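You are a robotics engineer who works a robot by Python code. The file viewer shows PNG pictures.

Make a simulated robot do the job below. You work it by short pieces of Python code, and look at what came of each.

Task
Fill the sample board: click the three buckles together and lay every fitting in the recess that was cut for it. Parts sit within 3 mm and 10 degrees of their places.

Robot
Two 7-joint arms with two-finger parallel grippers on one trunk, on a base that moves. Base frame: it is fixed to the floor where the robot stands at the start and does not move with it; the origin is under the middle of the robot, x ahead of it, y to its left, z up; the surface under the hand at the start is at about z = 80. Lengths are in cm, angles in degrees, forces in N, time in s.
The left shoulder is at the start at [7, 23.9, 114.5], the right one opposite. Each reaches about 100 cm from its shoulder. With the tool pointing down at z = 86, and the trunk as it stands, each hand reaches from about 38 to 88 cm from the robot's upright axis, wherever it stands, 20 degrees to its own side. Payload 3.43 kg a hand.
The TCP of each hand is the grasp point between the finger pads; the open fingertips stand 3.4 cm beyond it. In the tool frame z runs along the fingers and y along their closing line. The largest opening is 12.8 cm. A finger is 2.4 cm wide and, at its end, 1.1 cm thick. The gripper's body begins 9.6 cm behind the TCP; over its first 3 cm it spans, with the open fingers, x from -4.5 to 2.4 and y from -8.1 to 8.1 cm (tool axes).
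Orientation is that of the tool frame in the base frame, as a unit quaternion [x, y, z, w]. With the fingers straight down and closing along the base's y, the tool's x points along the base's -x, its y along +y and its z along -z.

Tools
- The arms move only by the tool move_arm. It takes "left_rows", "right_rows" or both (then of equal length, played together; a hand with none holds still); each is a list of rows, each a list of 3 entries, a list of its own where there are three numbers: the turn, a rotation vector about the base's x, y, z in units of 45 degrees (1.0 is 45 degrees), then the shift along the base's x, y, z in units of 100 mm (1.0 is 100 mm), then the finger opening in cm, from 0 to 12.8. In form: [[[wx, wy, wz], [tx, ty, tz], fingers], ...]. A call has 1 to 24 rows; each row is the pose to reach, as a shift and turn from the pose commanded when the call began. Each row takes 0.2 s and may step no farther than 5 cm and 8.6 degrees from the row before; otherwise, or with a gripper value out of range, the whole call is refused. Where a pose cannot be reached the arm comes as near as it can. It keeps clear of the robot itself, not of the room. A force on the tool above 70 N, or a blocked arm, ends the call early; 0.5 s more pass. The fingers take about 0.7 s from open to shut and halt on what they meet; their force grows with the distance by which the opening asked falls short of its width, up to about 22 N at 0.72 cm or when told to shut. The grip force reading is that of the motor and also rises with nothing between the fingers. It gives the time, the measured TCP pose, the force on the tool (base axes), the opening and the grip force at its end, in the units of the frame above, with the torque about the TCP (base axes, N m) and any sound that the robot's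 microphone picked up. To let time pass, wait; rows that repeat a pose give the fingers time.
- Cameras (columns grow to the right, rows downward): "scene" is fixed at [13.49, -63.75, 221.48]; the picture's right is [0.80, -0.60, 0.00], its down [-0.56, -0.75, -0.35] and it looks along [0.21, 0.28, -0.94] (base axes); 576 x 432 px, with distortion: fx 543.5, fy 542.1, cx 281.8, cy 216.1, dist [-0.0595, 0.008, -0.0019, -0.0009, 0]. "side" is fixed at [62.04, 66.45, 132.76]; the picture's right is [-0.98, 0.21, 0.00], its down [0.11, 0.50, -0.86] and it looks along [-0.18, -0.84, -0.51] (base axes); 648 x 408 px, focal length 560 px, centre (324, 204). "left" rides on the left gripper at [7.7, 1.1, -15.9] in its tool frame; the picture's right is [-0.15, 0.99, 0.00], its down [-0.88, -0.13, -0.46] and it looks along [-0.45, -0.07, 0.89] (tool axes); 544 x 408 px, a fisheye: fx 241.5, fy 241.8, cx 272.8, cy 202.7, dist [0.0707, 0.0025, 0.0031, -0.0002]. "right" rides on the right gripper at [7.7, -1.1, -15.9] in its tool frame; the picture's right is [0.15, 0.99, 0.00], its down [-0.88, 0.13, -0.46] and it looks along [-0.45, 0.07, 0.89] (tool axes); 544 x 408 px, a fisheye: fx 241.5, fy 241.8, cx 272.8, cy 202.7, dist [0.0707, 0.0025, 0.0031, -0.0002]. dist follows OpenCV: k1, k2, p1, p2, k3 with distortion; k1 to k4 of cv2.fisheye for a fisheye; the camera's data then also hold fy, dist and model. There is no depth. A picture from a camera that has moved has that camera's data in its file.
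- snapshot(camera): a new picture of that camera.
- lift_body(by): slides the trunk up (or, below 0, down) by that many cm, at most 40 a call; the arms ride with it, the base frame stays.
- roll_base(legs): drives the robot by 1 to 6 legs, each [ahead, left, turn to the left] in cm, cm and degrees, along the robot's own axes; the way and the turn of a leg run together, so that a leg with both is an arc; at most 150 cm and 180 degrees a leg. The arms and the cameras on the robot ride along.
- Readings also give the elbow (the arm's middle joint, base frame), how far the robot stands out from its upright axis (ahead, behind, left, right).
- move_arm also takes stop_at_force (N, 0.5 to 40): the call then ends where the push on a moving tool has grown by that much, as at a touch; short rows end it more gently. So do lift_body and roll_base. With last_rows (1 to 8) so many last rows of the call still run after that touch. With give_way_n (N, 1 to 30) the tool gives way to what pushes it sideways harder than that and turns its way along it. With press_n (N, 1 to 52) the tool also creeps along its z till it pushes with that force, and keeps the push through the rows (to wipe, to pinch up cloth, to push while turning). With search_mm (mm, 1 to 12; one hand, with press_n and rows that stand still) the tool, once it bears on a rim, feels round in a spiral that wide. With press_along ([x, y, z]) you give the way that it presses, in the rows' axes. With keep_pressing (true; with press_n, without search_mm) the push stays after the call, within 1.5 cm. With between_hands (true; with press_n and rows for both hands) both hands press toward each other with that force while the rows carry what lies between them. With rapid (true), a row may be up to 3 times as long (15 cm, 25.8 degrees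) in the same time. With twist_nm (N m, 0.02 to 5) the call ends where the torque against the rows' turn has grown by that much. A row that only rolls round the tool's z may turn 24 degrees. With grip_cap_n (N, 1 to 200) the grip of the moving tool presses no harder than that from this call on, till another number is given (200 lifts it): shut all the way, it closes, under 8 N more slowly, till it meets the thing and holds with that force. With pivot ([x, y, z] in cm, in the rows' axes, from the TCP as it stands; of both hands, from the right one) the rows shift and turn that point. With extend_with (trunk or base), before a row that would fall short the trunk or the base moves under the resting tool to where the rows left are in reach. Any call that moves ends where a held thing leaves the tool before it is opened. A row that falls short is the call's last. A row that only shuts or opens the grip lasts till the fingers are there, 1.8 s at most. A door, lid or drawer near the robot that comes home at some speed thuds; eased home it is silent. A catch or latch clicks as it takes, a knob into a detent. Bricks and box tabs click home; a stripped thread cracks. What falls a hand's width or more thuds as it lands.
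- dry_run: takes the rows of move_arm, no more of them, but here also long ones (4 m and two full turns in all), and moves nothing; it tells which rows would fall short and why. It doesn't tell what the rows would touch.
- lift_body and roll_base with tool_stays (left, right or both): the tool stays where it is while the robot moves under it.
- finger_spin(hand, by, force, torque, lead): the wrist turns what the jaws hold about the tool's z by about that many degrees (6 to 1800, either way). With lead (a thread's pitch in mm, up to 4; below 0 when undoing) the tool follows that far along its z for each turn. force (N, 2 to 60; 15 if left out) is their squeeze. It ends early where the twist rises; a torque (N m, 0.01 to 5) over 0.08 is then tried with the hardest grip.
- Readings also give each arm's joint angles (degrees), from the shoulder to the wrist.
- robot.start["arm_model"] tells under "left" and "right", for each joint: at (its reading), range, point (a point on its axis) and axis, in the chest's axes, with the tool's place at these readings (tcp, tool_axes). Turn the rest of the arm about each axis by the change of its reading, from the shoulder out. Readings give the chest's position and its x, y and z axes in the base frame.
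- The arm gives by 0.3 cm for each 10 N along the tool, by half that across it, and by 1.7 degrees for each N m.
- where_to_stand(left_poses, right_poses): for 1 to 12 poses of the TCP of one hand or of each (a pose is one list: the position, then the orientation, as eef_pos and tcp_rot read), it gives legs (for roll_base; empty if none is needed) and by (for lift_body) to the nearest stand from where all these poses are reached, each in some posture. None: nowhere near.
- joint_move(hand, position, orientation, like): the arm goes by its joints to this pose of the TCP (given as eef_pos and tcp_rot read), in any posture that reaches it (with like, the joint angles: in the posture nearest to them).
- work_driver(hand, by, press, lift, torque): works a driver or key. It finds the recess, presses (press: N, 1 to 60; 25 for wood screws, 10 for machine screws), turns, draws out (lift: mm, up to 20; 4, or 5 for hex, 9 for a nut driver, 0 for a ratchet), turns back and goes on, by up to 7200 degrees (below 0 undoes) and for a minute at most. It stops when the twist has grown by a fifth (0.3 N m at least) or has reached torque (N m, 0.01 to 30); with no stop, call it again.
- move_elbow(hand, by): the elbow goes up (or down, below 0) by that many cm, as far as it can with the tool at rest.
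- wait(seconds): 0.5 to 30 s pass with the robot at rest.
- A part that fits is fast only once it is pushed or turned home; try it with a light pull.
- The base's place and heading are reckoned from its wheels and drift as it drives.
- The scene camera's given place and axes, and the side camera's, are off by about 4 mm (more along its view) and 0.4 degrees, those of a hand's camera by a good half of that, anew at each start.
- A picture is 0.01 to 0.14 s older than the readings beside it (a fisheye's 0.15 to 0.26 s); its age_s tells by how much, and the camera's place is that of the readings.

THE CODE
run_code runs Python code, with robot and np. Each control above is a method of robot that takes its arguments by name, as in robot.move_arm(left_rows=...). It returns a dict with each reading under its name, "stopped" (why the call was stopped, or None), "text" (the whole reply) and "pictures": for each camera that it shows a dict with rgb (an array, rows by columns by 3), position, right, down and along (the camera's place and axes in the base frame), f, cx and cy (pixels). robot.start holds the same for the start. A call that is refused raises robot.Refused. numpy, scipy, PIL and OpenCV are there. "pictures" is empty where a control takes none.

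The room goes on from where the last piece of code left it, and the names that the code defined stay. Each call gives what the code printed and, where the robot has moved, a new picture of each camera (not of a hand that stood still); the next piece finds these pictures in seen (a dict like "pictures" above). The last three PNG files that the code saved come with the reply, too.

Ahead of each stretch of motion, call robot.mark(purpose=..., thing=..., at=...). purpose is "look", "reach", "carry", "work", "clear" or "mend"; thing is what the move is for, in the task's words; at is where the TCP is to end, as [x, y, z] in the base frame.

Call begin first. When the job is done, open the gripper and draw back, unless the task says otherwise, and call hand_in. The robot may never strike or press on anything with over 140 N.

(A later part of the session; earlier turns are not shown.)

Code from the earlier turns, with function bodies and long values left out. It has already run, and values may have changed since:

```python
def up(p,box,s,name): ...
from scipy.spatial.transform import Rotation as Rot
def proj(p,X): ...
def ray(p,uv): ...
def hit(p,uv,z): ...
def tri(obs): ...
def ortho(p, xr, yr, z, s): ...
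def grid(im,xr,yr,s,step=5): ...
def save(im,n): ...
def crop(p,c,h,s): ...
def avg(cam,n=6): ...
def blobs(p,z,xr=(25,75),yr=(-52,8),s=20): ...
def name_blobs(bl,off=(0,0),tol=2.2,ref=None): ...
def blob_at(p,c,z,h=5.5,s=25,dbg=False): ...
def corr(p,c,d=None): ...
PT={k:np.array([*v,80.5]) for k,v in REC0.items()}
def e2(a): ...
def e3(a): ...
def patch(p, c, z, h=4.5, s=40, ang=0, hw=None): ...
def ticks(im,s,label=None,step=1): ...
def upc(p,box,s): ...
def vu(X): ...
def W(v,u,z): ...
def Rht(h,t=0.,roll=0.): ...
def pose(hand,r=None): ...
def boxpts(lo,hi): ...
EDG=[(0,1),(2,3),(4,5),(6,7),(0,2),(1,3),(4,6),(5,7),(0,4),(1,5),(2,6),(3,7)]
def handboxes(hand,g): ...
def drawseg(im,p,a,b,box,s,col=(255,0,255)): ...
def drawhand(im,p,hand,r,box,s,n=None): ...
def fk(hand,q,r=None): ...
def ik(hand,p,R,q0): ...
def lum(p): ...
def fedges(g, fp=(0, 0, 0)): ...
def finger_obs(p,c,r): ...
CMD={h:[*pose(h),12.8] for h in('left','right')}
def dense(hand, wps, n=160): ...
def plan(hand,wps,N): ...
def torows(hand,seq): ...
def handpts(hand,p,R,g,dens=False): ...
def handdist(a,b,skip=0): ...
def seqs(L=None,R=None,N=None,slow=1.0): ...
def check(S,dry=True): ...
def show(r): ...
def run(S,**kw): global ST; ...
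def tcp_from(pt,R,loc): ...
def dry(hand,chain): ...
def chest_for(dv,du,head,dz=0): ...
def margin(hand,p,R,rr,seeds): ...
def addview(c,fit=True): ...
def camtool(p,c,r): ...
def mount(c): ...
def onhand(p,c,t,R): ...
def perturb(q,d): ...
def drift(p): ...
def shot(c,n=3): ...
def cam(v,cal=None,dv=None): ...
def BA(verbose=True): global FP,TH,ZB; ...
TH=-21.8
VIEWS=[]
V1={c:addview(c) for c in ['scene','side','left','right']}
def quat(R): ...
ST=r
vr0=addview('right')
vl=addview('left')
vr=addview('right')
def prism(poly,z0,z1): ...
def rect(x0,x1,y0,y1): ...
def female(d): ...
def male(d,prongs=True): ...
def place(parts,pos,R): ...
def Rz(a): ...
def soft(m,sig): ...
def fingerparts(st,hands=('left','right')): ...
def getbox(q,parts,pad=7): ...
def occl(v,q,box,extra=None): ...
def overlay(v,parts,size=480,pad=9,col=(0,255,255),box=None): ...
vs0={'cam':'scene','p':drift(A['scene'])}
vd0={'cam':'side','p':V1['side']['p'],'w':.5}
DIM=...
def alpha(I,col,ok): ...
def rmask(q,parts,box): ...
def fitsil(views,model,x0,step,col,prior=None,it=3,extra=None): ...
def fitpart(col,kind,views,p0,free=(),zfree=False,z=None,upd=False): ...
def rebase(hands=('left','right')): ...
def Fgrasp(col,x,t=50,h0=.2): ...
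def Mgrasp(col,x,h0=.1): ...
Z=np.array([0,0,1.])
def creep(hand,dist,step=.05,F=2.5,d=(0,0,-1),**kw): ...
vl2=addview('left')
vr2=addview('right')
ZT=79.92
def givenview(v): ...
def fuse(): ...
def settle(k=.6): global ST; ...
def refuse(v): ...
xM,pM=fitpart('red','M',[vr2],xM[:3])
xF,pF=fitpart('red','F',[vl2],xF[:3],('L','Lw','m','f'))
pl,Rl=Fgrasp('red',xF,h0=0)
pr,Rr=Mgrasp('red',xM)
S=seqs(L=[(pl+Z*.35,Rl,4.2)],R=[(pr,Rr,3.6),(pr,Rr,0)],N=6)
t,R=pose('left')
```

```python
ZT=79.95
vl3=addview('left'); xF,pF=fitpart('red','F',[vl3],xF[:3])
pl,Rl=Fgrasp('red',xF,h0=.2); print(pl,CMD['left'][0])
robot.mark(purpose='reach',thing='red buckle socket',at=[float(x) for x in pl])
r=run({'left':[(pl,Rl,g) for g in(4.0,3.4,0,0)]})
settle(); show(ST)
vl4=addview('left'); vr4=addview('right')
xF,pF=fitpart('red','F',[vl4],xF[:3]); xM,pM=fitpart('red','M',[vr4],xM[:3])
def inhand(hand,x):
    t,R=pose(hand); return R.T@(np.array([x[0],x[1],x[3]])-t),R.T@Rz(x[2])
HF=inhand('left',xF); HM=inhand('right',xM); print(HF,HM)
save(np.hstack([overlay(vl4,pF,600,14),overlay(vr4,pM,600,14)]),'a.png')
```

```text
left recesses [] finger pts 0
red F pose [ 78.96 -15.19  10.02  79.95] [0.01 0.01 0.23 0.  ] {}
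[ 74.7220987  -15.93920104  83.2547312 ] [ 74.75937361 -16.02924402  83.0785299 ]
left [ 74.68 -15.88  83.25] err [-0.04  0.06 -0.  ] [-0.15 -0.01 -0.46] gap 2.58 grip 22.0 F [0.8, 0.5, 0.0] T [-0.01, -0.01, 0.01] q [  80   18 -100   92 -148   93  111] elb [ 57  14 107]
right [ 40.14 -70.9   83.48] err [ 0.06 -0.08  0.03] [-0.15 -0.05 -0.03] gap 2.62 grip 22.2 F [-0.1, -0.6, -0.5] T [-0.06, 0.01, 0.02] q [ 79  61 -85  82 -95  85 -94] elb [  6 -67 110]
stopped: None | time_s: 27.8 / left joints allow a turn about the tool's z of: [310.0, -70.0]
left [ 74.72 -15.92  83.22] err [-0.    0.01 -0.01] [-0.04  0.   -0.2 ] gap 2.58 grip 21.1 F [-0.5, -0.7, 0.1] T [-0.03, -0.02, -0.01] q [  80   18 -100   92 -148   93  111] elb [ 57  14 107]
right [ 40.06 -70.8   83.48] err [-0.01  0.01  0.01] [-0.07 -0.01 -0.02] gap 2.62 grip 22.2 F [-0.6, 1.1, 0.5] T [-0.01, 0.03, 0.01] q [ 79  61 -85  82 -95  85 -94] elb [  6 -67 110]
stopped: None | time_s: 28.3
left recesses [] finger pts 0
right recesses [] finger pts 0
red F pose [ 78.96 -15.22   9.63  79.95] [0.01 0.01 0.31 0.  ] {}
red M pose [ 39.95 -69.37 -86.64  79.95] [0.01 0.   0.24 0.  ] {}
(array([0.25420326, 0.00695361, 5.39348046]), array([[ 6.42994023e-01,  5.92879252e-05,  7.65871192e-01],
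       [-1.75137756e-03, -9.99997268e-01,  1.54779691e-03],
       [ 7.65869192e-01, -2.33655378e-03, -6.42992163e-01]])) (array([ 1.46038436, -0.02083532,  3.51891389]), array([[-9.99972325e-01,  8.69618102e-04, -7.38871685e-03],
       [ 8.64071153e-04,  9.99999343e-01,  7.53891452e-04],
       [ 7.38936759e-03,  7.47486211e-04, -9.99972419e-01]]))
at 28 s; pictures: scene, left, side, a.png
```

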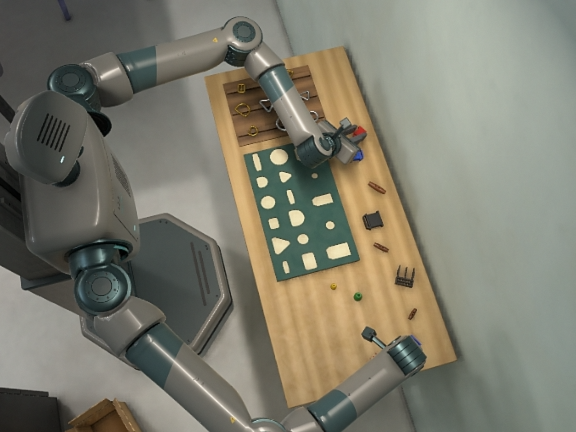

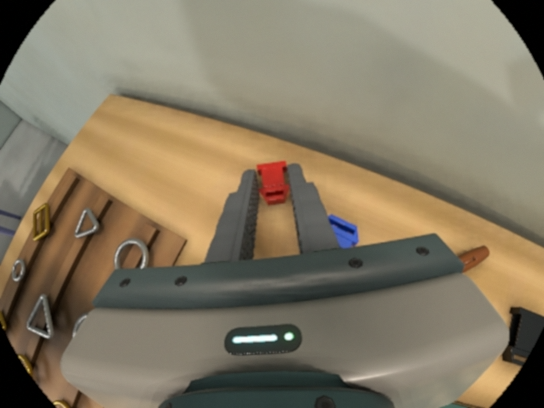

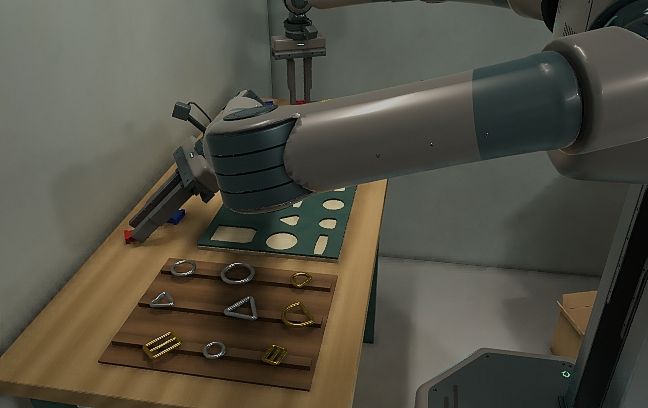

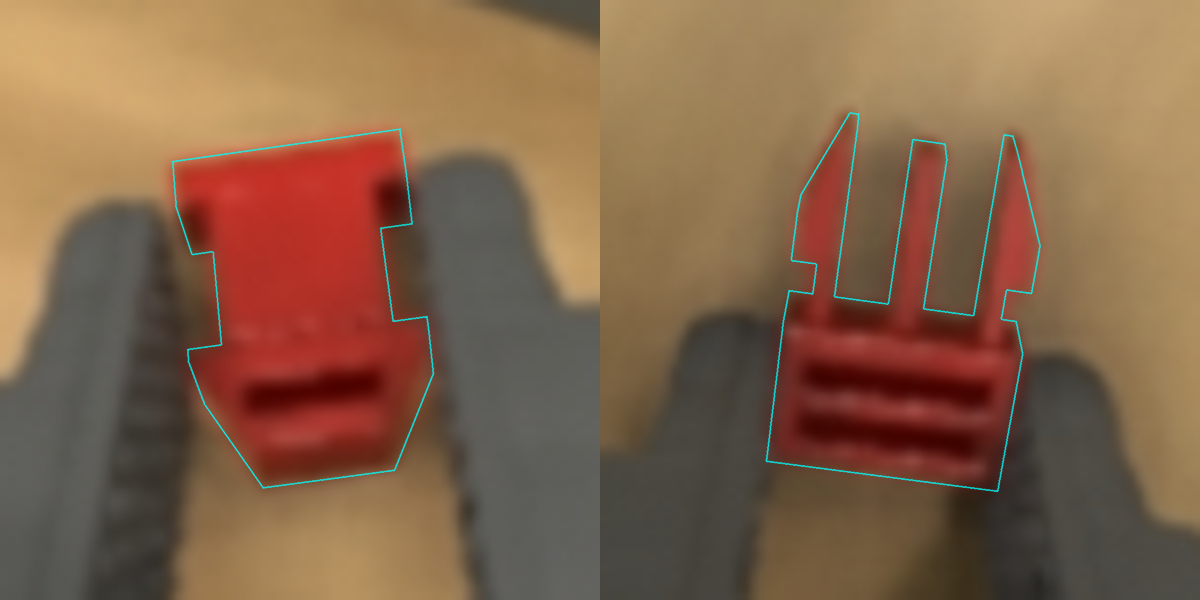

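```python
def handfor(Hh,pos,a):
    R=Rz(a)@Hh[1].T; return np.array(pos)-R@Hh[0],R
AA=TH-55; J=W(60,-6,85.5)
pl,Rl=handfor(HF,J,AA); pr,Rr=handfor(HM,J+e3(AA)*(DIM['red']['Lp']+.6),AA)
print('closed clearance',handdist((pl,Rl,2.6),(*handfor(HM,J,AA),2.6)))
p0,R0,_=CMD['left']; p1,R1,_=CMD['right']
S=seqs(L=[(p0+Z*3.5-e3(10)*.5,R0,0),(pl,Rl,0)],R=[(p1+Z*6+np.array([1,3,0]),R1,0),(pr+e3(AA)*5+Z*.5,Rr,0),(pr,Rr,0)],N=20); check(S)
```

```text
closed clearance 0.0
left rows 20 max v 78.7 min z 80.35 | right rows 20 max v 72.0 min z 80.27 | hands apart 2.6
every row is in reach
at 28 s; pictures: scene, side
```

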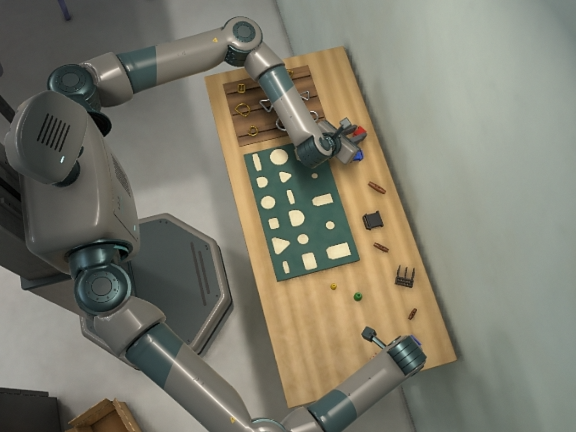

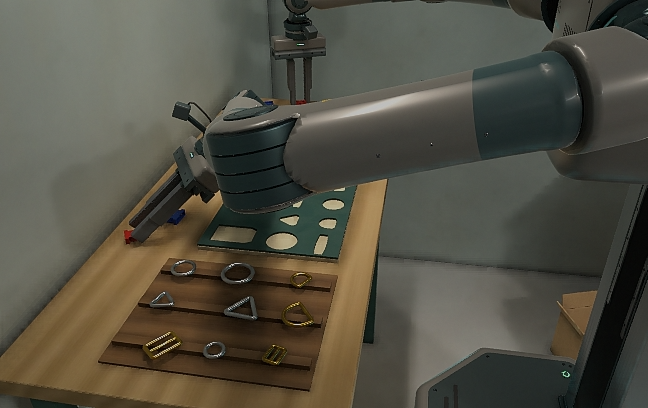

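```python
qs=corr(shot('side'),'side'); qc=corr(shot('scene'),'scene')
def camhousing(c,t,R,hw=1.4,back=2.8,front=.3):
    m,M=mount(c); return (boxpts((-hw,-hw,-back),(hw,hw,front))@M.T+m)@R.T+t
ims=[]
for q,h,hh in[(qs,'left',30),(qc,'left',18),(qc,'right',18)]:
    X=camhousing(h,*pose(h)); c=np.round(proj(q,X.mean(0))).astype(int); bx=(c[0]-hh,c[1]-hh,c[0]+hh,c[1]+hh); s=240/hh
    im=upc(q,bx,s); im0=im.copy()
    for i,j in EDG: drawseg(im,q,X[i],X[j],bx,s)
    ims.append(np.vstack([im0,im]))
save(np.hstack(ims),'a.png')
a=camhousing('left',pl,Rl); b=camhousing('right',*handfor(HM,J,AA))
print(np.round([((a-J)@e3(AA)).max(),((b-J)@e3(AA)).min()],2))
```

```text
[-9.99 -9.1 ]
at 28 s; pictures: a.png
```

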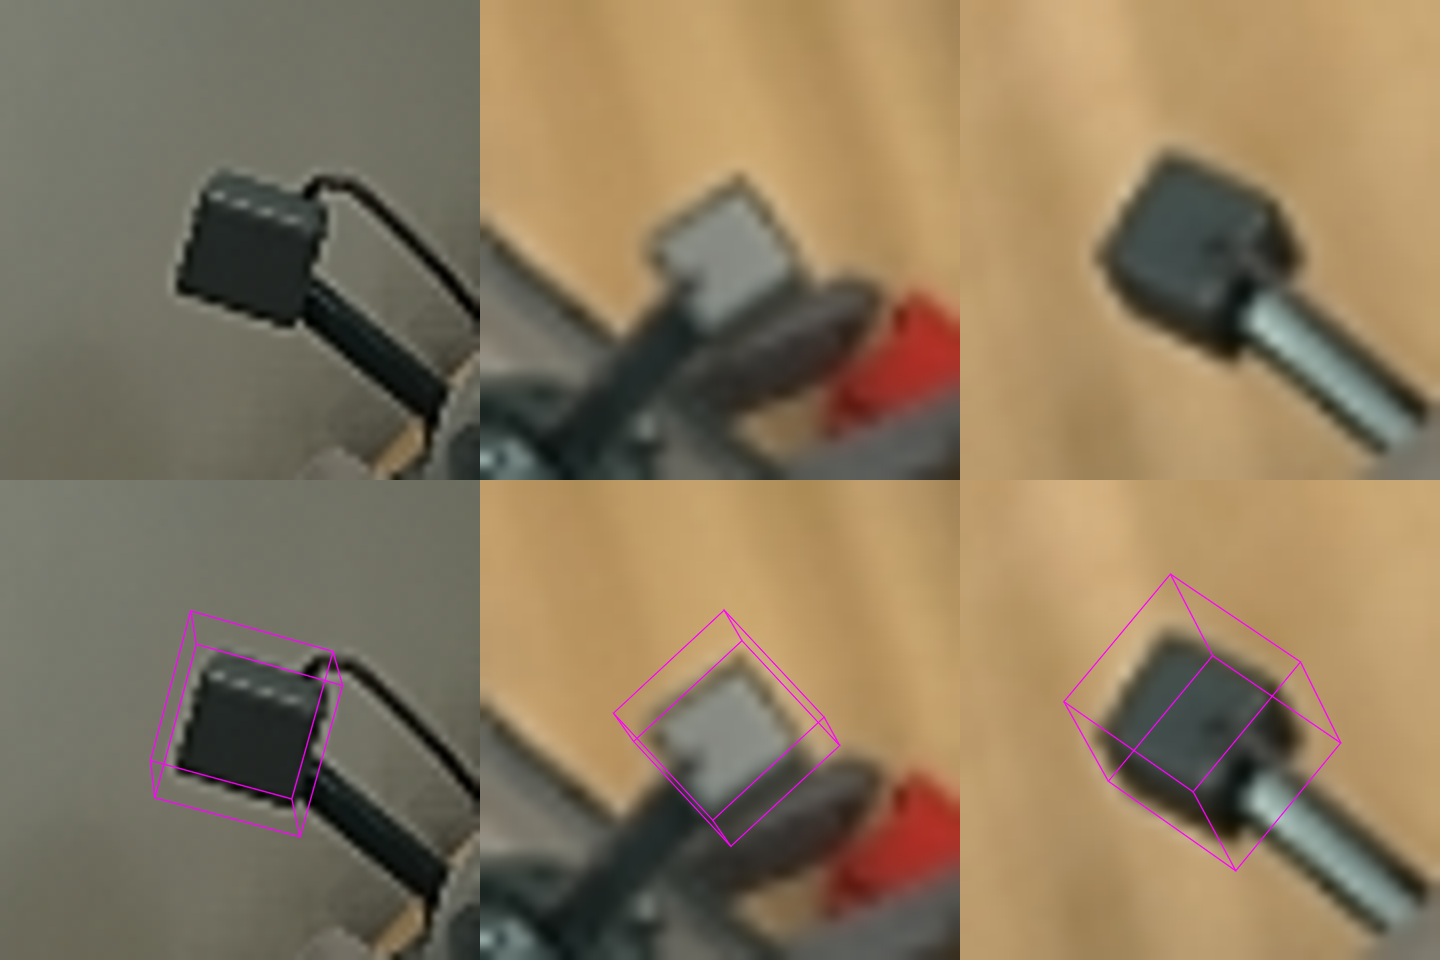

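```python
def handboxes(hand,g):
    s=1.1 if hand=='left' else -1.1
    return [((-1.2,g/2,0),(1.2,g/2+1.1,3.4)),((-1.2,-g/2-1.1,0),(1.2,-g/2,3.4)),
     ((-1.2,g/2,-9.6),(1.2,g/2+1.7,0)),((-1.2,-g/2-1.7,-9.6),(1.2,-g/2,0)),
     ((-2.4,-6.8,-15),(2.4,6.8,-9.6)),((-4.5,-3,-14),(-2.4,3,-10.5)),((-4,-4,-27),(4,4,-15)),((6.6,s-1.4,-18.5),(9.8,s+1.4,-15.4))]
pc,Rc=handfor(HM,J-.2*e3(AA),AA)
S2={'left':S['left']+[S['left'][-1]]*2,'right':S['right']+[((pr+pc)/2,Rc,0),(pc,Rc,0)]}
check(S2)
```

```text
left rows 22 max v 78.7 min z 80.35 | right rows 22 max v 72.0 min z 80.27 | hands apart 1.0
every row is in reach
at 28 s; pictures: scene, side
```

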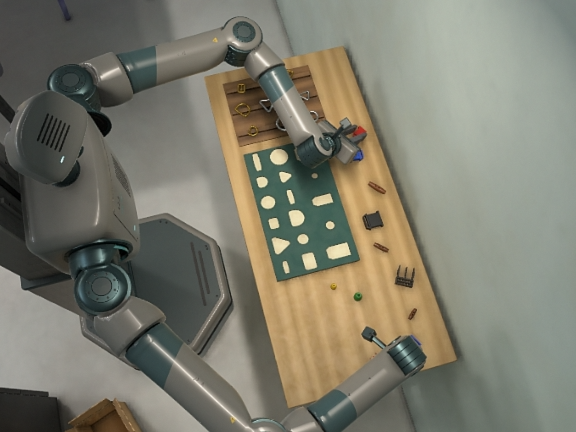

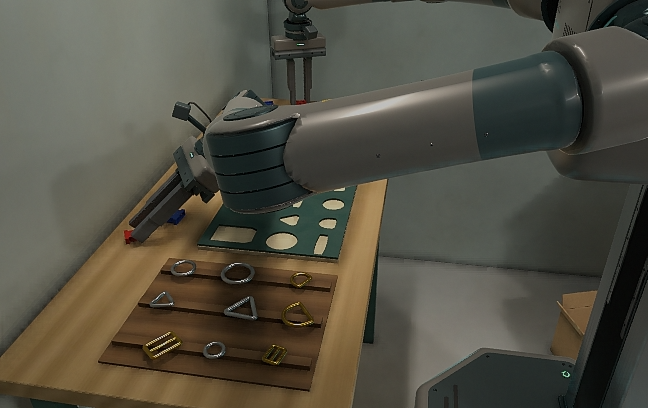

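```python
robot.mark(purpose='carry',thing='red buckle halves, in line with each other',at=[float(x) for x in pr])
r=run(S); settle(); show(ST)
vl5=addview('left'); vr5=addview('right')
def partpose(hand,Hh):
    t,R=pose(hand); return t+R@Hh[0],R@Hh[1]
def both(col): return place(female(DIM[col]),*partpose('left',HF))+place(male(DIM[col]),*partpose('right',HM))
def rel():
    a,Ra=partpose('left',HF); b,Rb=partpose('right',HM); d=Ra.T@(b-a); w=np.degrees(Rot.from_matrix(Ra.T@Rb).as_rotvec())
    print('plug in socket frame',np.round(d,2),'rot',np.round(w,2)); return d,w
rel()
save(np.hstack([overlay(vl5,both('red'),700,8),overlay(vr5,both('red'),700,8)]),'a.png')
```

```text
left [ 52.41 -23.56  88.82] err [-0.12  0.08  0.05] [-0.07  0.31  0.03] gap 2.58 grip 21.7 F [0.1, -0.3, -0.8] T [0.0, -0.01, 0.03] q [  93   32 -112  123 -148   38   67] elb [ 58  25 115]
right [ 54.49 -31.83  89.09] err [0.01 0.11 0.06] [ 0.01  0.01 -0.27] gap 2.62 grip 22.0 F [-0.1, 0.1, -0.8] T [0.02, -0.02, 0.01] q [ 84  26 -84  95 -96  94 -56] elb [ 29 -54 111]
stopped: None | time_s: 33.5 / left joints allow a turn about the tool's z of: [260.0, -190.0] / right joints allow a turn about the tool's z of: [230.0, -110.0]
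left [ 52.43 -23.57  88.84] err [-0.04  0.03  0.03] [-0.06  0.12 -0.01] gap 2.58 grip 22.4 F [-0.3, 0.1, 0.3] T [-0.01, 0.01, -0.01] q [  93   32 -112  123 -148   38   67] elb [ 58  25 115]
right [ 54.53 -31.92  89.13] err [0.02 0.01 0.04] [-0.01 -0.   -0.09] gap 2.62 grip 22.2 F [-0.1, 0.3, -0.2] T [0.05, 0.02, 0.01] q [ 84  26 -84  95 -96  94 -56] elb [ 29 -54 111]
stopped: None | time_s: 34.0
left recesses ['oS', 'slL', 'triL', 'togS'] finger pts 0
right recesses ['dL', 'oS', 'slL', 'slS', 'triL'] finger pts 0
plug in socket frame [2.88 0.16 0.02] rot [ 0.33  0.06 -0.2 ]
at 34 s; pictures: scene, right, left, side, a.png
```

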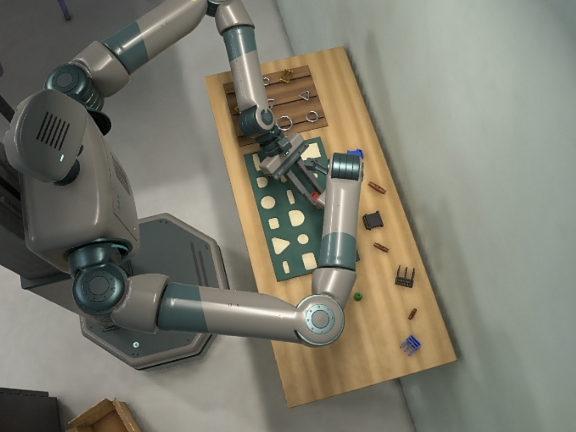

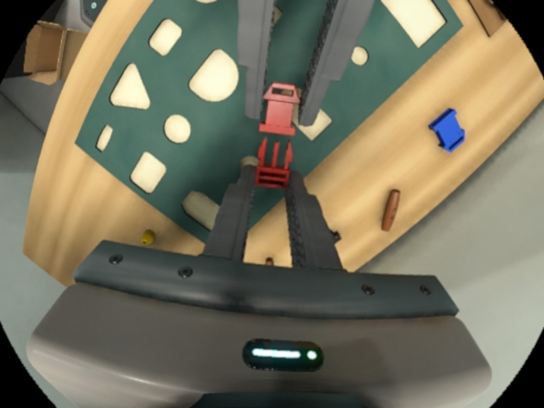

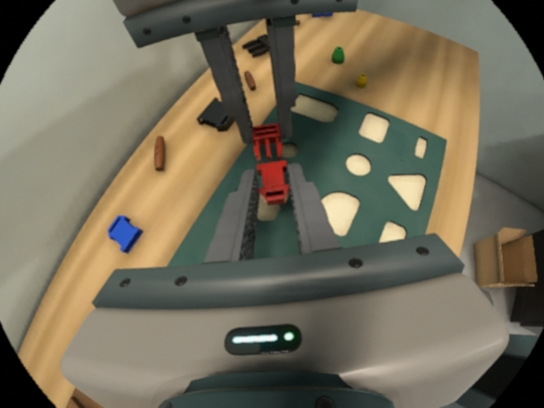

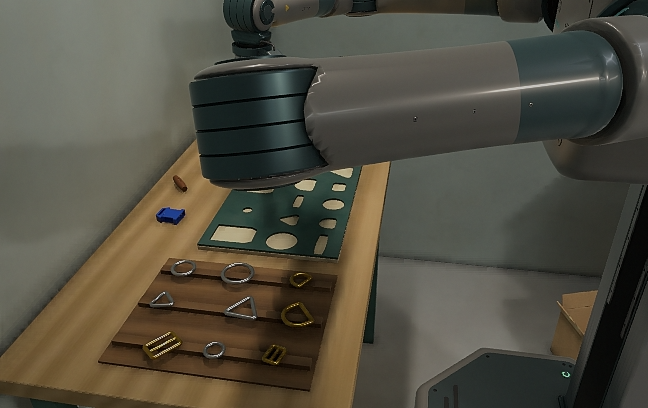

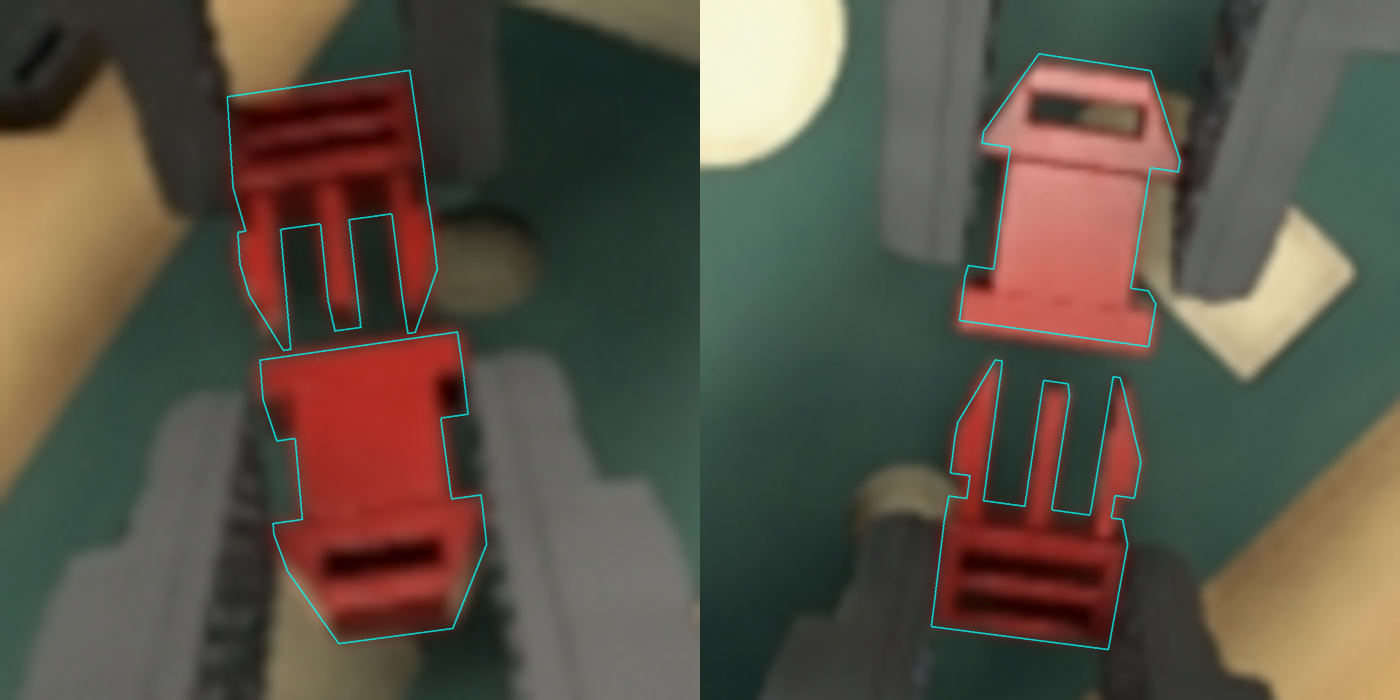

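```python
def plugto(gap,dy=0,dz=0):
    # right-hand command that puts the plug at this gap, from the fused readings
    a,Ra=partpose('left',HF); R=Ra@HM[1].T; p=a+Ra@np.array([gap,dy,dz])-R@HM[0]
    t,Rn=pose('right'); return CMD['right'][0]+(p-t),R@Rn.T@CMD['right'][1]
robot.mark(purpose='work',thing='red buckle: click the plug into the socket',at=[float(x) for x in plugto(0)[0]])
seq=[(*plugto(g),0) for g in(2.75,2.55,2.4,2.25,2.1,1.95,1.8)]
r=run({'right':seq},stop_at_force=4)
settle(); print(ST['right_mean force'],ST['left_mean force']); rel()
vl6=addview('left'); vr6=addview('right')
save(np.hstack([overlay(vl6,both('red'),700,8),overlay(vr6,both('red'),700,8)]),'a.png')
```

```text
left [ 52.41 -23.54  88.87] err [-0.06  0.05  0.06] [-0.23  0.14 -0.07] gap 2.58 grip 22.1 F [-1.0, 0.3, 1.3] T [-0.03, 0.01, -0.04] q [  93   32 -112  123 -148   38   67] elb [ 58  25 115]
right [ 54.31 -30.86  89.1 ] err [0.18 0.04 0.03] [-0.43 -0.11  0.31] gap 2.62 grip 22.0 F [0.8, -0.9, -1.3] T [-0.1, -0.01, 0.0] q [ 84  25 -85  96 -96  94 -54] elb [ 29 -54 111]
stopped: None | time_s: 35.9 / right joints allow a turn about the tool's z of: [230.0, -110.0]
[0.34, -0.24, -1.07] [-0.51, 0.23, 0.89]
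plug in socket frame [ 1.76  0.05 -0.15] rot [ 0.06 -0.22  0.44]
left recesses ['oS', 'slL', 'triL', 'togS'] finger pts 0
right recesses ['oS', 'slL', 'slS', 'triL'] finger pts 0
at 36 s; pictures: scene, right, side, a.png
```

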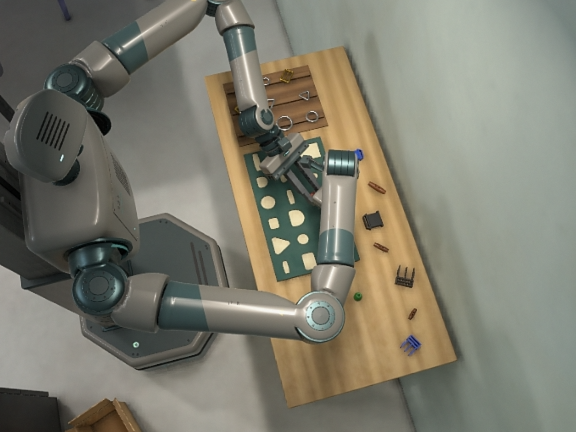

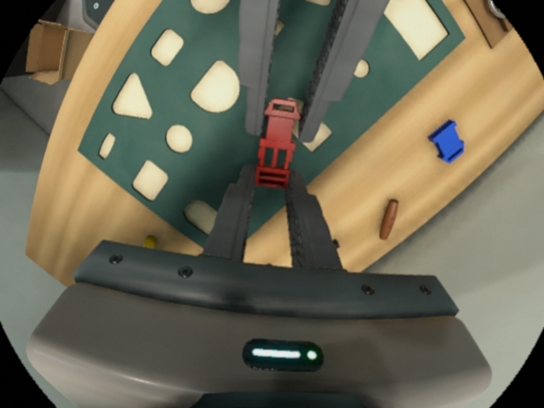

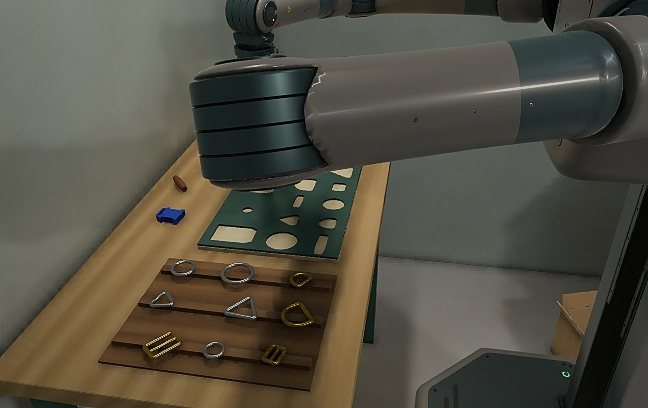

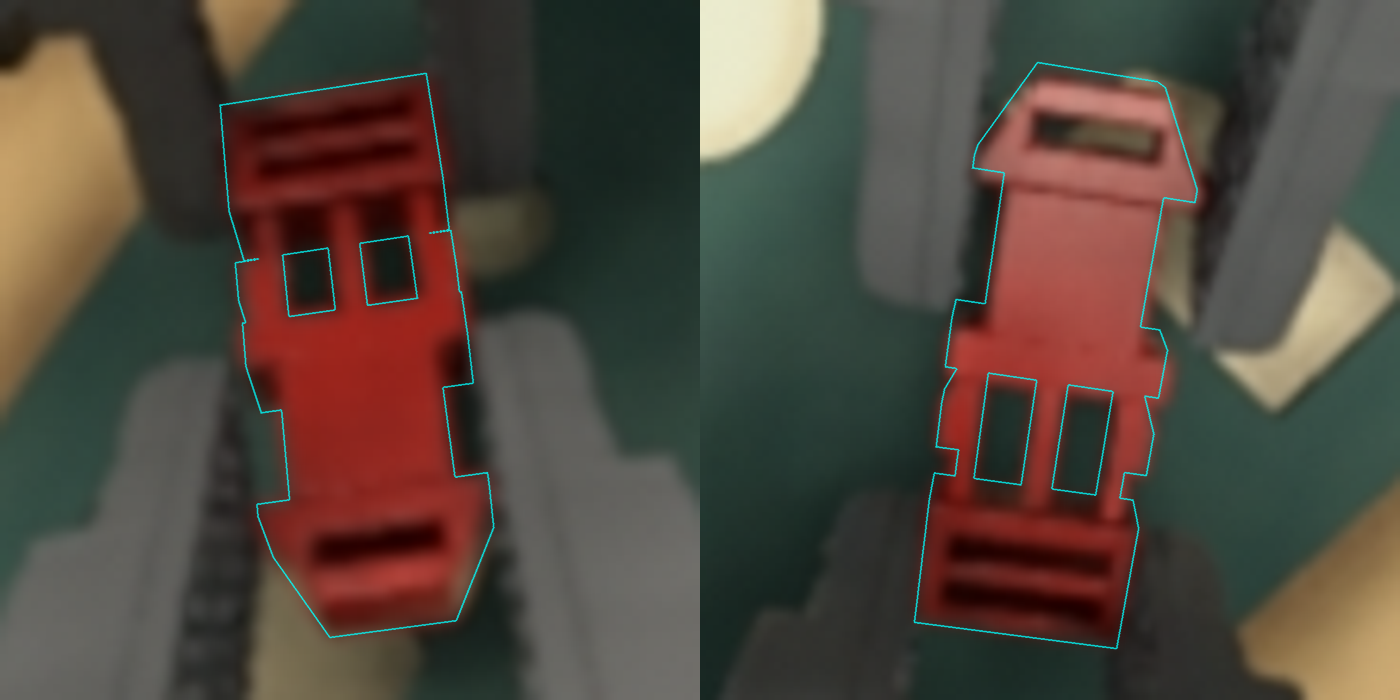

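```python
p,R,_=CMD['right']; ax=e3(AA)
seq=[(p-ax*d-Z*min(.05,d*.2),R,0) for d in np.linspace(0,2.1,15)[1:]]
r=run({'right':seq},stop_at_force=20)
settle(); print(ST['right_mean force'],ST['left_mean force']); rel()
vl6=addview('left'); vr6=addview('right')
save(np.hstack([overlay(vl6,both('red'),700,8),overlay(vr6,both('red'),700,8)]),'a.png')
```

```text
left [ 52.41 -23.39  88.75] err [-0.04  0.18 -0.1 ] [ 0.25  0.08 -0.02] gap 2.58 grip 22.3 F [-2.1, 4.9, -0.5] T [0.09, -0.02, 0.02] q [  93   32 -112  124 -148   38   67] elb [ 58  25 115]
right [ 53.76 -29.09  88.89] err [ 0.07 -0.28 -0.09] [-0.39 -0.1  -0.18] gap 2.62 grip 22.3 F [1.9, -4.6, -1.0] T [-0.1, 0.0, -0.05] q [ 84  24 -85  97 -96  94 -52] elb [ 30 -53 111]
stopped: None | time_s: 39.4 / right joints allow a turn about the tool's z of: [230.0, -120.0] / heard: snap
[1.83, -5.81, -0.12] [-1.86, 5.59, 0.07]
plug in socket frame [ 0.2  -0.1  -0.13] rot [-0.03 -0.97  0.17]
left recesses ['oS', 'triL', 'togS'] finger pts 0
right recesses ['oS', 'slL', 'slS', 'triL'] finger pts 0
at 40 s; pictures: scene, right, side, a.png
```

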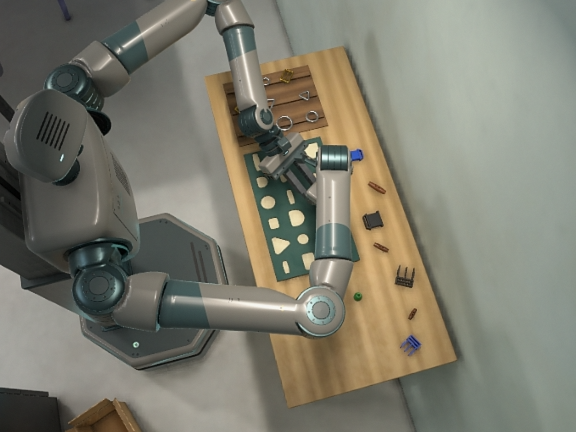

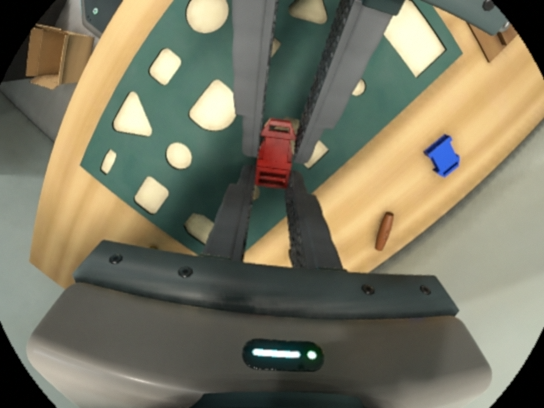

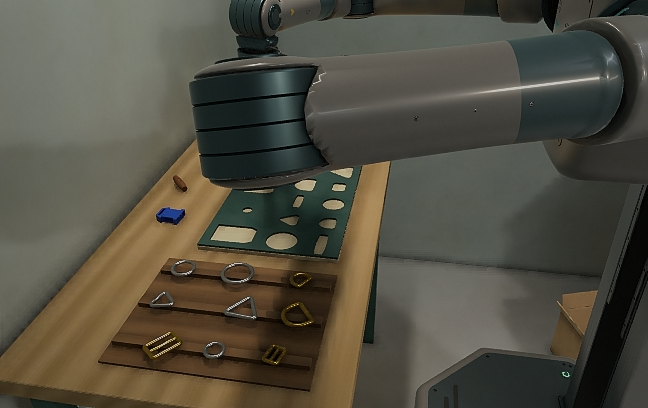

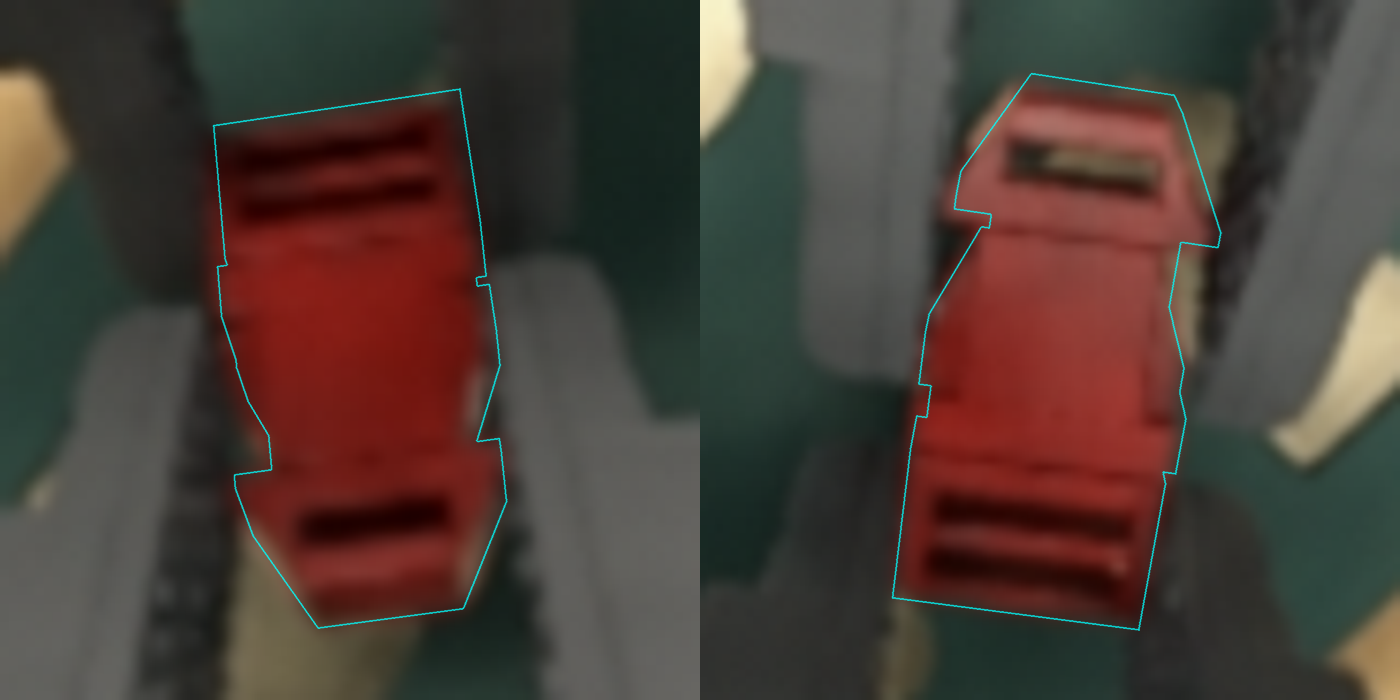

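```python
p,R,_=CMD['right']
robot.mark(purpose='work',thing='red buckle: light pull to check the click',at=[float(x) for x in p+ax*.8])
r=run({'right':[(p+ax*d,R,0) for d in(.2,.45,.7,.85,.85,.85)]})
print(r.get('right_mean force'),r.get('left_mean force'),np.dot(r['right_contact_force'],ax)); fuse(); rel()
vl6=addview('left'); vr6=addview('right')
save(np.hstack([overlay(vl6,both('red'),700,8),overlay(vr6,both('red'),700,8)]),'a.png')
```

```text
left [ 52.61 -23.75  88.87] err [ 0.16 -0.28  0.1 ] [-0.3  -0.05  0.01] gap 2.58 grip 22.1 F [-0.1, -5.7, 0.2] T [-0.06, 0.0, 0.01] q [  92   32 -112  123 -148   38   67] elb [ 58  24 115]
right [ 53.91 -29.49  88.94] err [0.03 0.34 0.04] [ 0.56  0.   -0.09] gap 2.62 grip 21.6 F [0.8, 5.8, 0.5] T [0.09, 0.04, -0.08] q [ 84  24 -85  97 -95  94 -52] elb [ 30 -53 111]
stopped: None | time_s: 41.2 / right joints allow a turn about the tool's z of: [230.0, -110.0]
[0.44, 4.57, 0.36] [-0.47, -5.25, -0.26] -5.462766783982792
plug in socket frame [ 0.04 -0.01 -0.09] rot [0.02 0.25 0.16]
left recesses ['oS', 'slL', 'triL', 'togS'] finger pts 0
right recesses ['oS', 'slL', 'slS', 'triL'] finger pts 0
at 41 s; pictures: scene, right, left, side, a.png
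```

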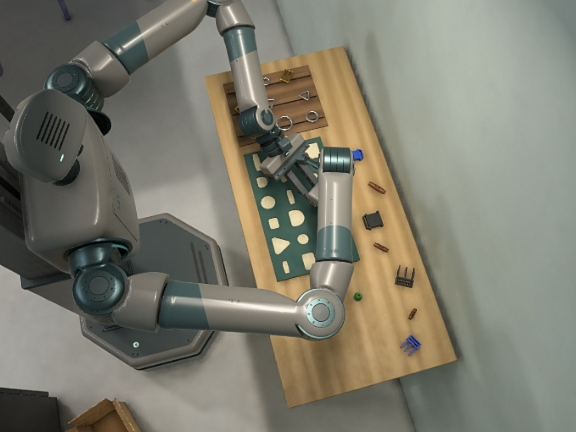

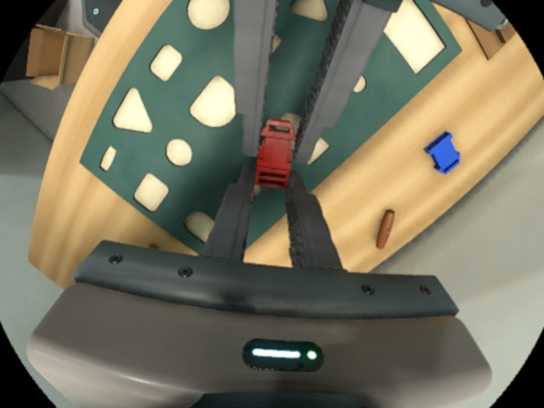

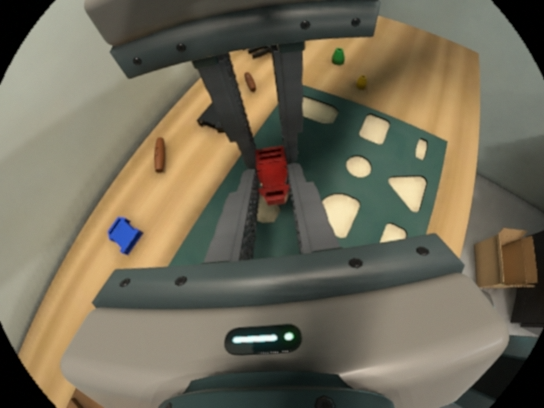

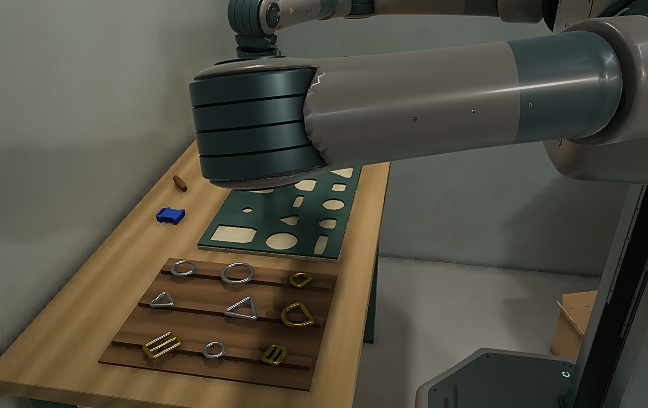

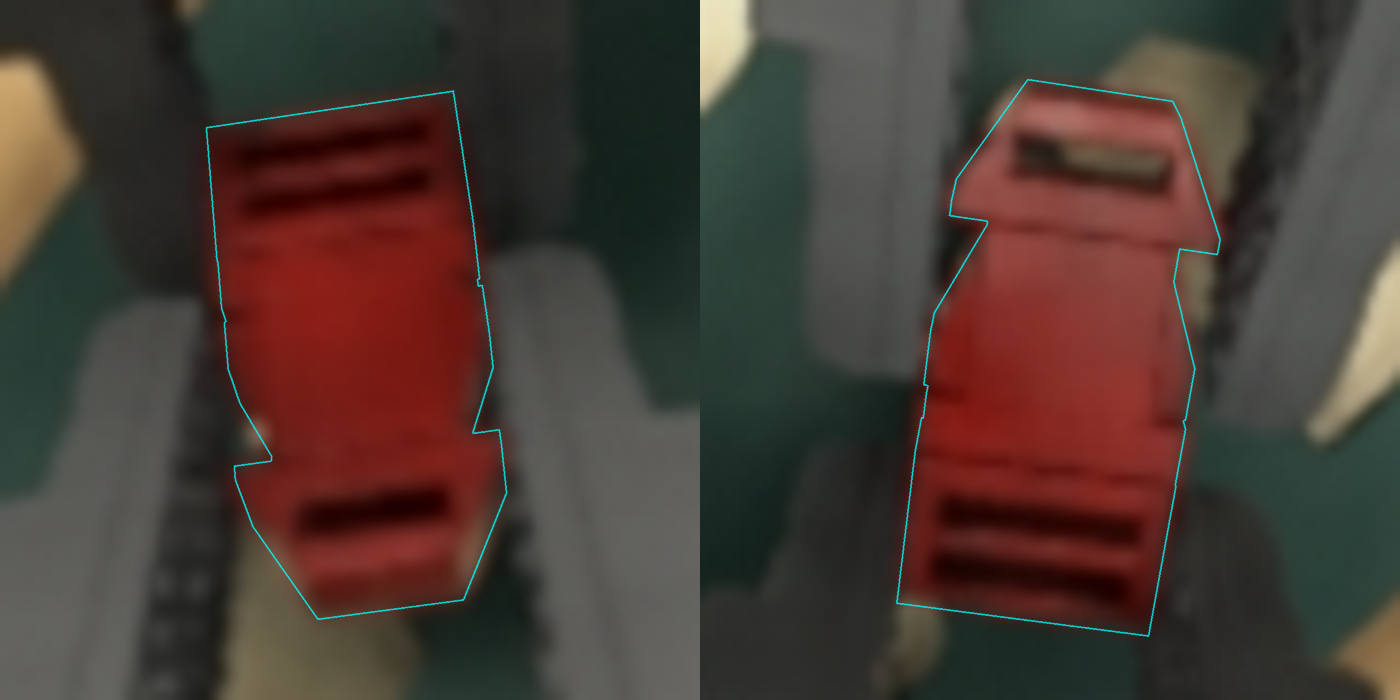

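```python
i5=[i for i,v in enumerate(VIEWS) if v is vr5][0]
for v in VIEWS[i5+1:]: v['off']=True
BA()
vs1=V1['scene']
xKM,pKM=fitpart('black','M',[vr,vr2,vs1],(59.0,-57.3,-142),('wm','Hm','Lb','Lp','hp','yi','wg'),upd=True)
xKF,pKF=fitpart('black','F',[vl,vs1,vd0],(65.0,-40.3,-22),('w','H','L','Lw','m','n','f','tp'),upd=True)
xBM,pBM=fitpart('blue','M',[vr,vr2,vs1],(49.0,-71.2,5),('wm','Hm','Lb','Lp','hp','yi','wg'),upd=True)
xBF,pBF=fitpart('blue','F',[vr5,vl5,vs0,vd0],(69.8,-20.0,153),('w','H','L','Lw','m','n','f','tp'),upd=True)
save(np.vstack([np.hstack([overlay(v,pp,330) for v in vv]) for pp,vv in[(pKM,[vr,vr2,vs1,vd0]),(pKF,[vl,vs1,vd0,vl5]),(pBM,[vr,vr2,vs1,vd0]),(pBF,[vr5,vl5,vs0,vd0])]]),'a.png')
```

```text
scene [ 0.01  0.47  0.11 -0.68 -0.05 -0.19] +- [0.41 0.46 0.34 0.18 0.16 0.13]
side [-0.09  0.28 -0.26  0.03 -0.1   0.23] +- [0.32 0.3  0.39 0.17 0.18 0.2 ]
left [-0.01  0.18 -0.06 -0.05  0.23  0.02] +- [0.04 0.06 0.07 0.13 0.1  0.09]
right [ 0.09  0.    0.33 -0.07  0.1   0.28] +- [0.03 0.06 0.06 0.15 0.1  0.08]
TH -21.73 z 80.78 0.097 xy sd [0.067 0.067] FP [ 0.   -0.01  0.04 -0.  ]
[('s', 16, 0.02), ('s', 10, 0.08), ('l', 16, 0.06), ('r', 6, 0.08), ('l', 1, 0.06), ('l', 4, 0.06), ('r', 5, 0.08)] [0.17, 0.12, 0.13, 0.14, 0.24, 0.2, 0.3]
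dv [[-0.0, 0.02, -0.0, 0.01, 0.06, 0.08], [-0.0, -0.02, 0.01, -0.13, 0.07, 0.06], [-0.01, -0.01, -0.01, 0.02, -0.01, 0.02], [0.01, -0.01, -0.02, -0.04, -0.08, -0.06]]
black M pose [  59.38  -56.87 -139.96   79.95] [0.02 0.01 0.11 0.  ] {'wm': (2.18, 0.01), 'Hm': (1.28, 0.02), 'Lb': (1.89, 0.02), 'Lp': (3.11, 0.02), 'hp': (0.78, 0.02), 'yi': (0.33, 0.01), 'wg': (0.07, 0.01)}
black F pose [ 65.17 -39.89 -21.76  79.95] [0.01 0.01 0.25 0.  ] {'w': (2.28, 0.02), 'H': (0.99, 0.03), 'L': (4.62, 0.02), 'Lw': (3.47, 0.04), 'm': (0.58, 0.04), 'n': (0.32, 0.02), 'f': (0.29, 0.07), 'tp': (0.49, 0.04)}
blue M pose [ 49.5  -70.98   6.06  79.95] [0.01 0.01 0.11 0.  ] {'wm': (1.71, 0.01), 'Hm': (1.09, 0.02), 'Lb': (1.78, 0.01), 'Lp': (2.65, 0.01), 'hp': (0.82, 0.02), 'yi': (0.45, 0.01), 'wg': (0.14, 0.01)}
blue F pose [ 70.05 -19.78 154.04  79.95] [0.01 0.01 0.22 0.  ] {'w': (1.7, 0.01), 'H': (1.1, 0.02), 'L': (4.12, 0.02), 'Lw': (2.84, 0.03), 'm': (0.59, 0.03), 'n': (0.34, 0.01), 'f': (0.25, 0.05), 'tp': (0.55, 0.02)}
at 41 s; pictures: a.png
```

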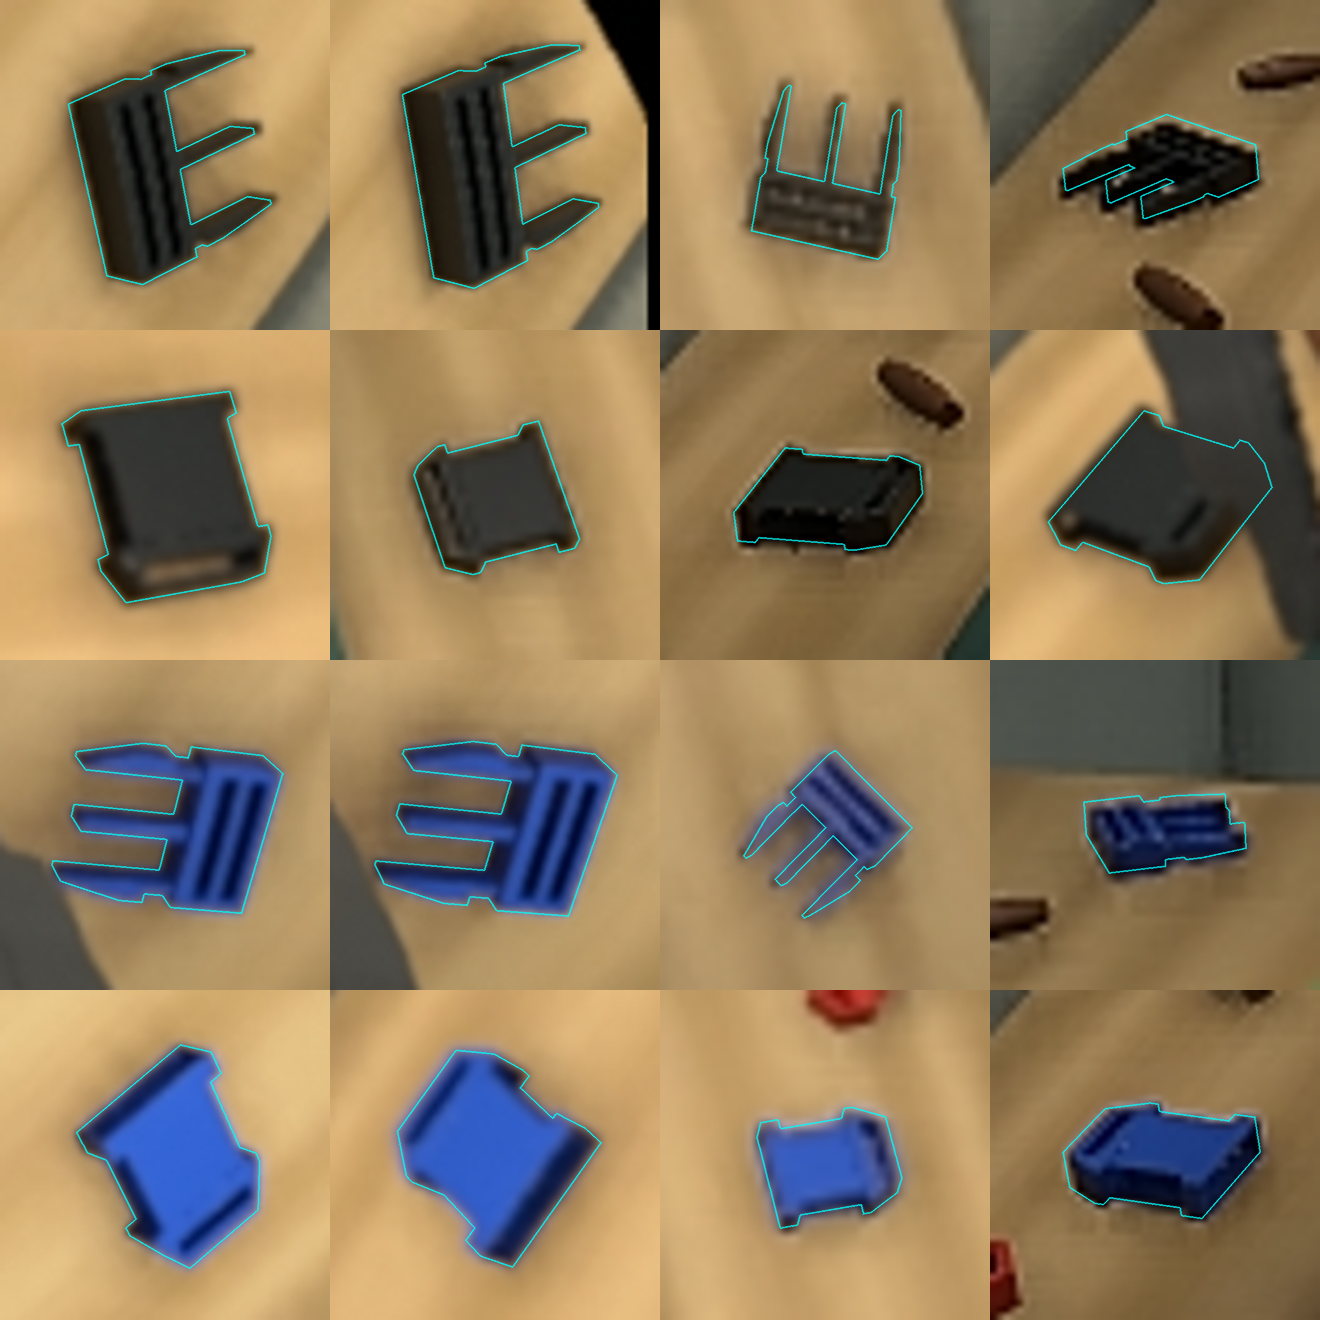

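```python
DIM['black'].update(w=2.26,H=1.12,L=4.72,Lw=3.47,m=.6,n=.35,f=.18,tp=.57,wm=2.26,Hm=1.12,Lb=1.95,Lp=3.2,hp=.75,yi=.48,wg=.15)
DIM['blue'].update(w=1.71,H=1.12,L=4.12,Lw=2.84,m=.6,n=.35,f=.18,tp=.57,wm=1.71,Hm=1.12,Lb=1.78,Lp=2.65,hp=.75,yi=.48,wg=.15)
DIM['red'].update(L=3.62,Lb=1.66)
def Mgrasp(col,x,h0=.1,t=0):
    R=Rht(x[2]+180,t); c=np.array([x[0],x[1],ZT+h0])+2.65*e3(x[2])
    return tcp_from(c,R,(-1.2,0,3.4)),R
def hold(hand,n,g=None): 
    p,R,g0=CMD[hand]; return [(p,R,g0 if g is None else g)]*n
def planfrom(hand,start,wps,N):
    old=CMD[hand]; CMD[hand]=list(start)
    try: return plan(hand,wps,N)
    finally: CMD[hand]=old
BKOFF={'red':('bkS',-.115),'blue':('bkM',-.09),'black':('bkL',-.08)}
def bktarget(col,z):
    k,o=BKOFF[col]; d=DIM[col]; X=PT[k]+(o+(d['L']-d['Lb'])/2)*e3(TH); X[2]=z; return X
p,R,_=CMD['right']; pr,Rr=Mgrasp('black',xKM,t=6)
first=[(p-ax*.4,R,0),(p-ax*.4,R,4.6),(p-ax*.4,R,4.6)]
Sr=first+planfrom('right',first[-1],[(p+ax*4+Z*2,R,5.2),(pr+Z*7-e3(TH)*2.5,Rht(50,6),6.3),(pr+Z*2.5,Rr,6.3)],18)
pl,Rl=handfor(HF,bktarget('red',82.0),TH)
Sl=hold('left',7)+plan('left',[(pl,Rl,0)],14)
S={'left':Sl,'right':Sr}; check(S)
```

```text
left rows 21 max v 61.3 min z 82.17 | right rows 21 max v 82.0 min z 82.55 | hands apart 1.5
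every row is in reach
at 41 s; pictures: scene, side
```

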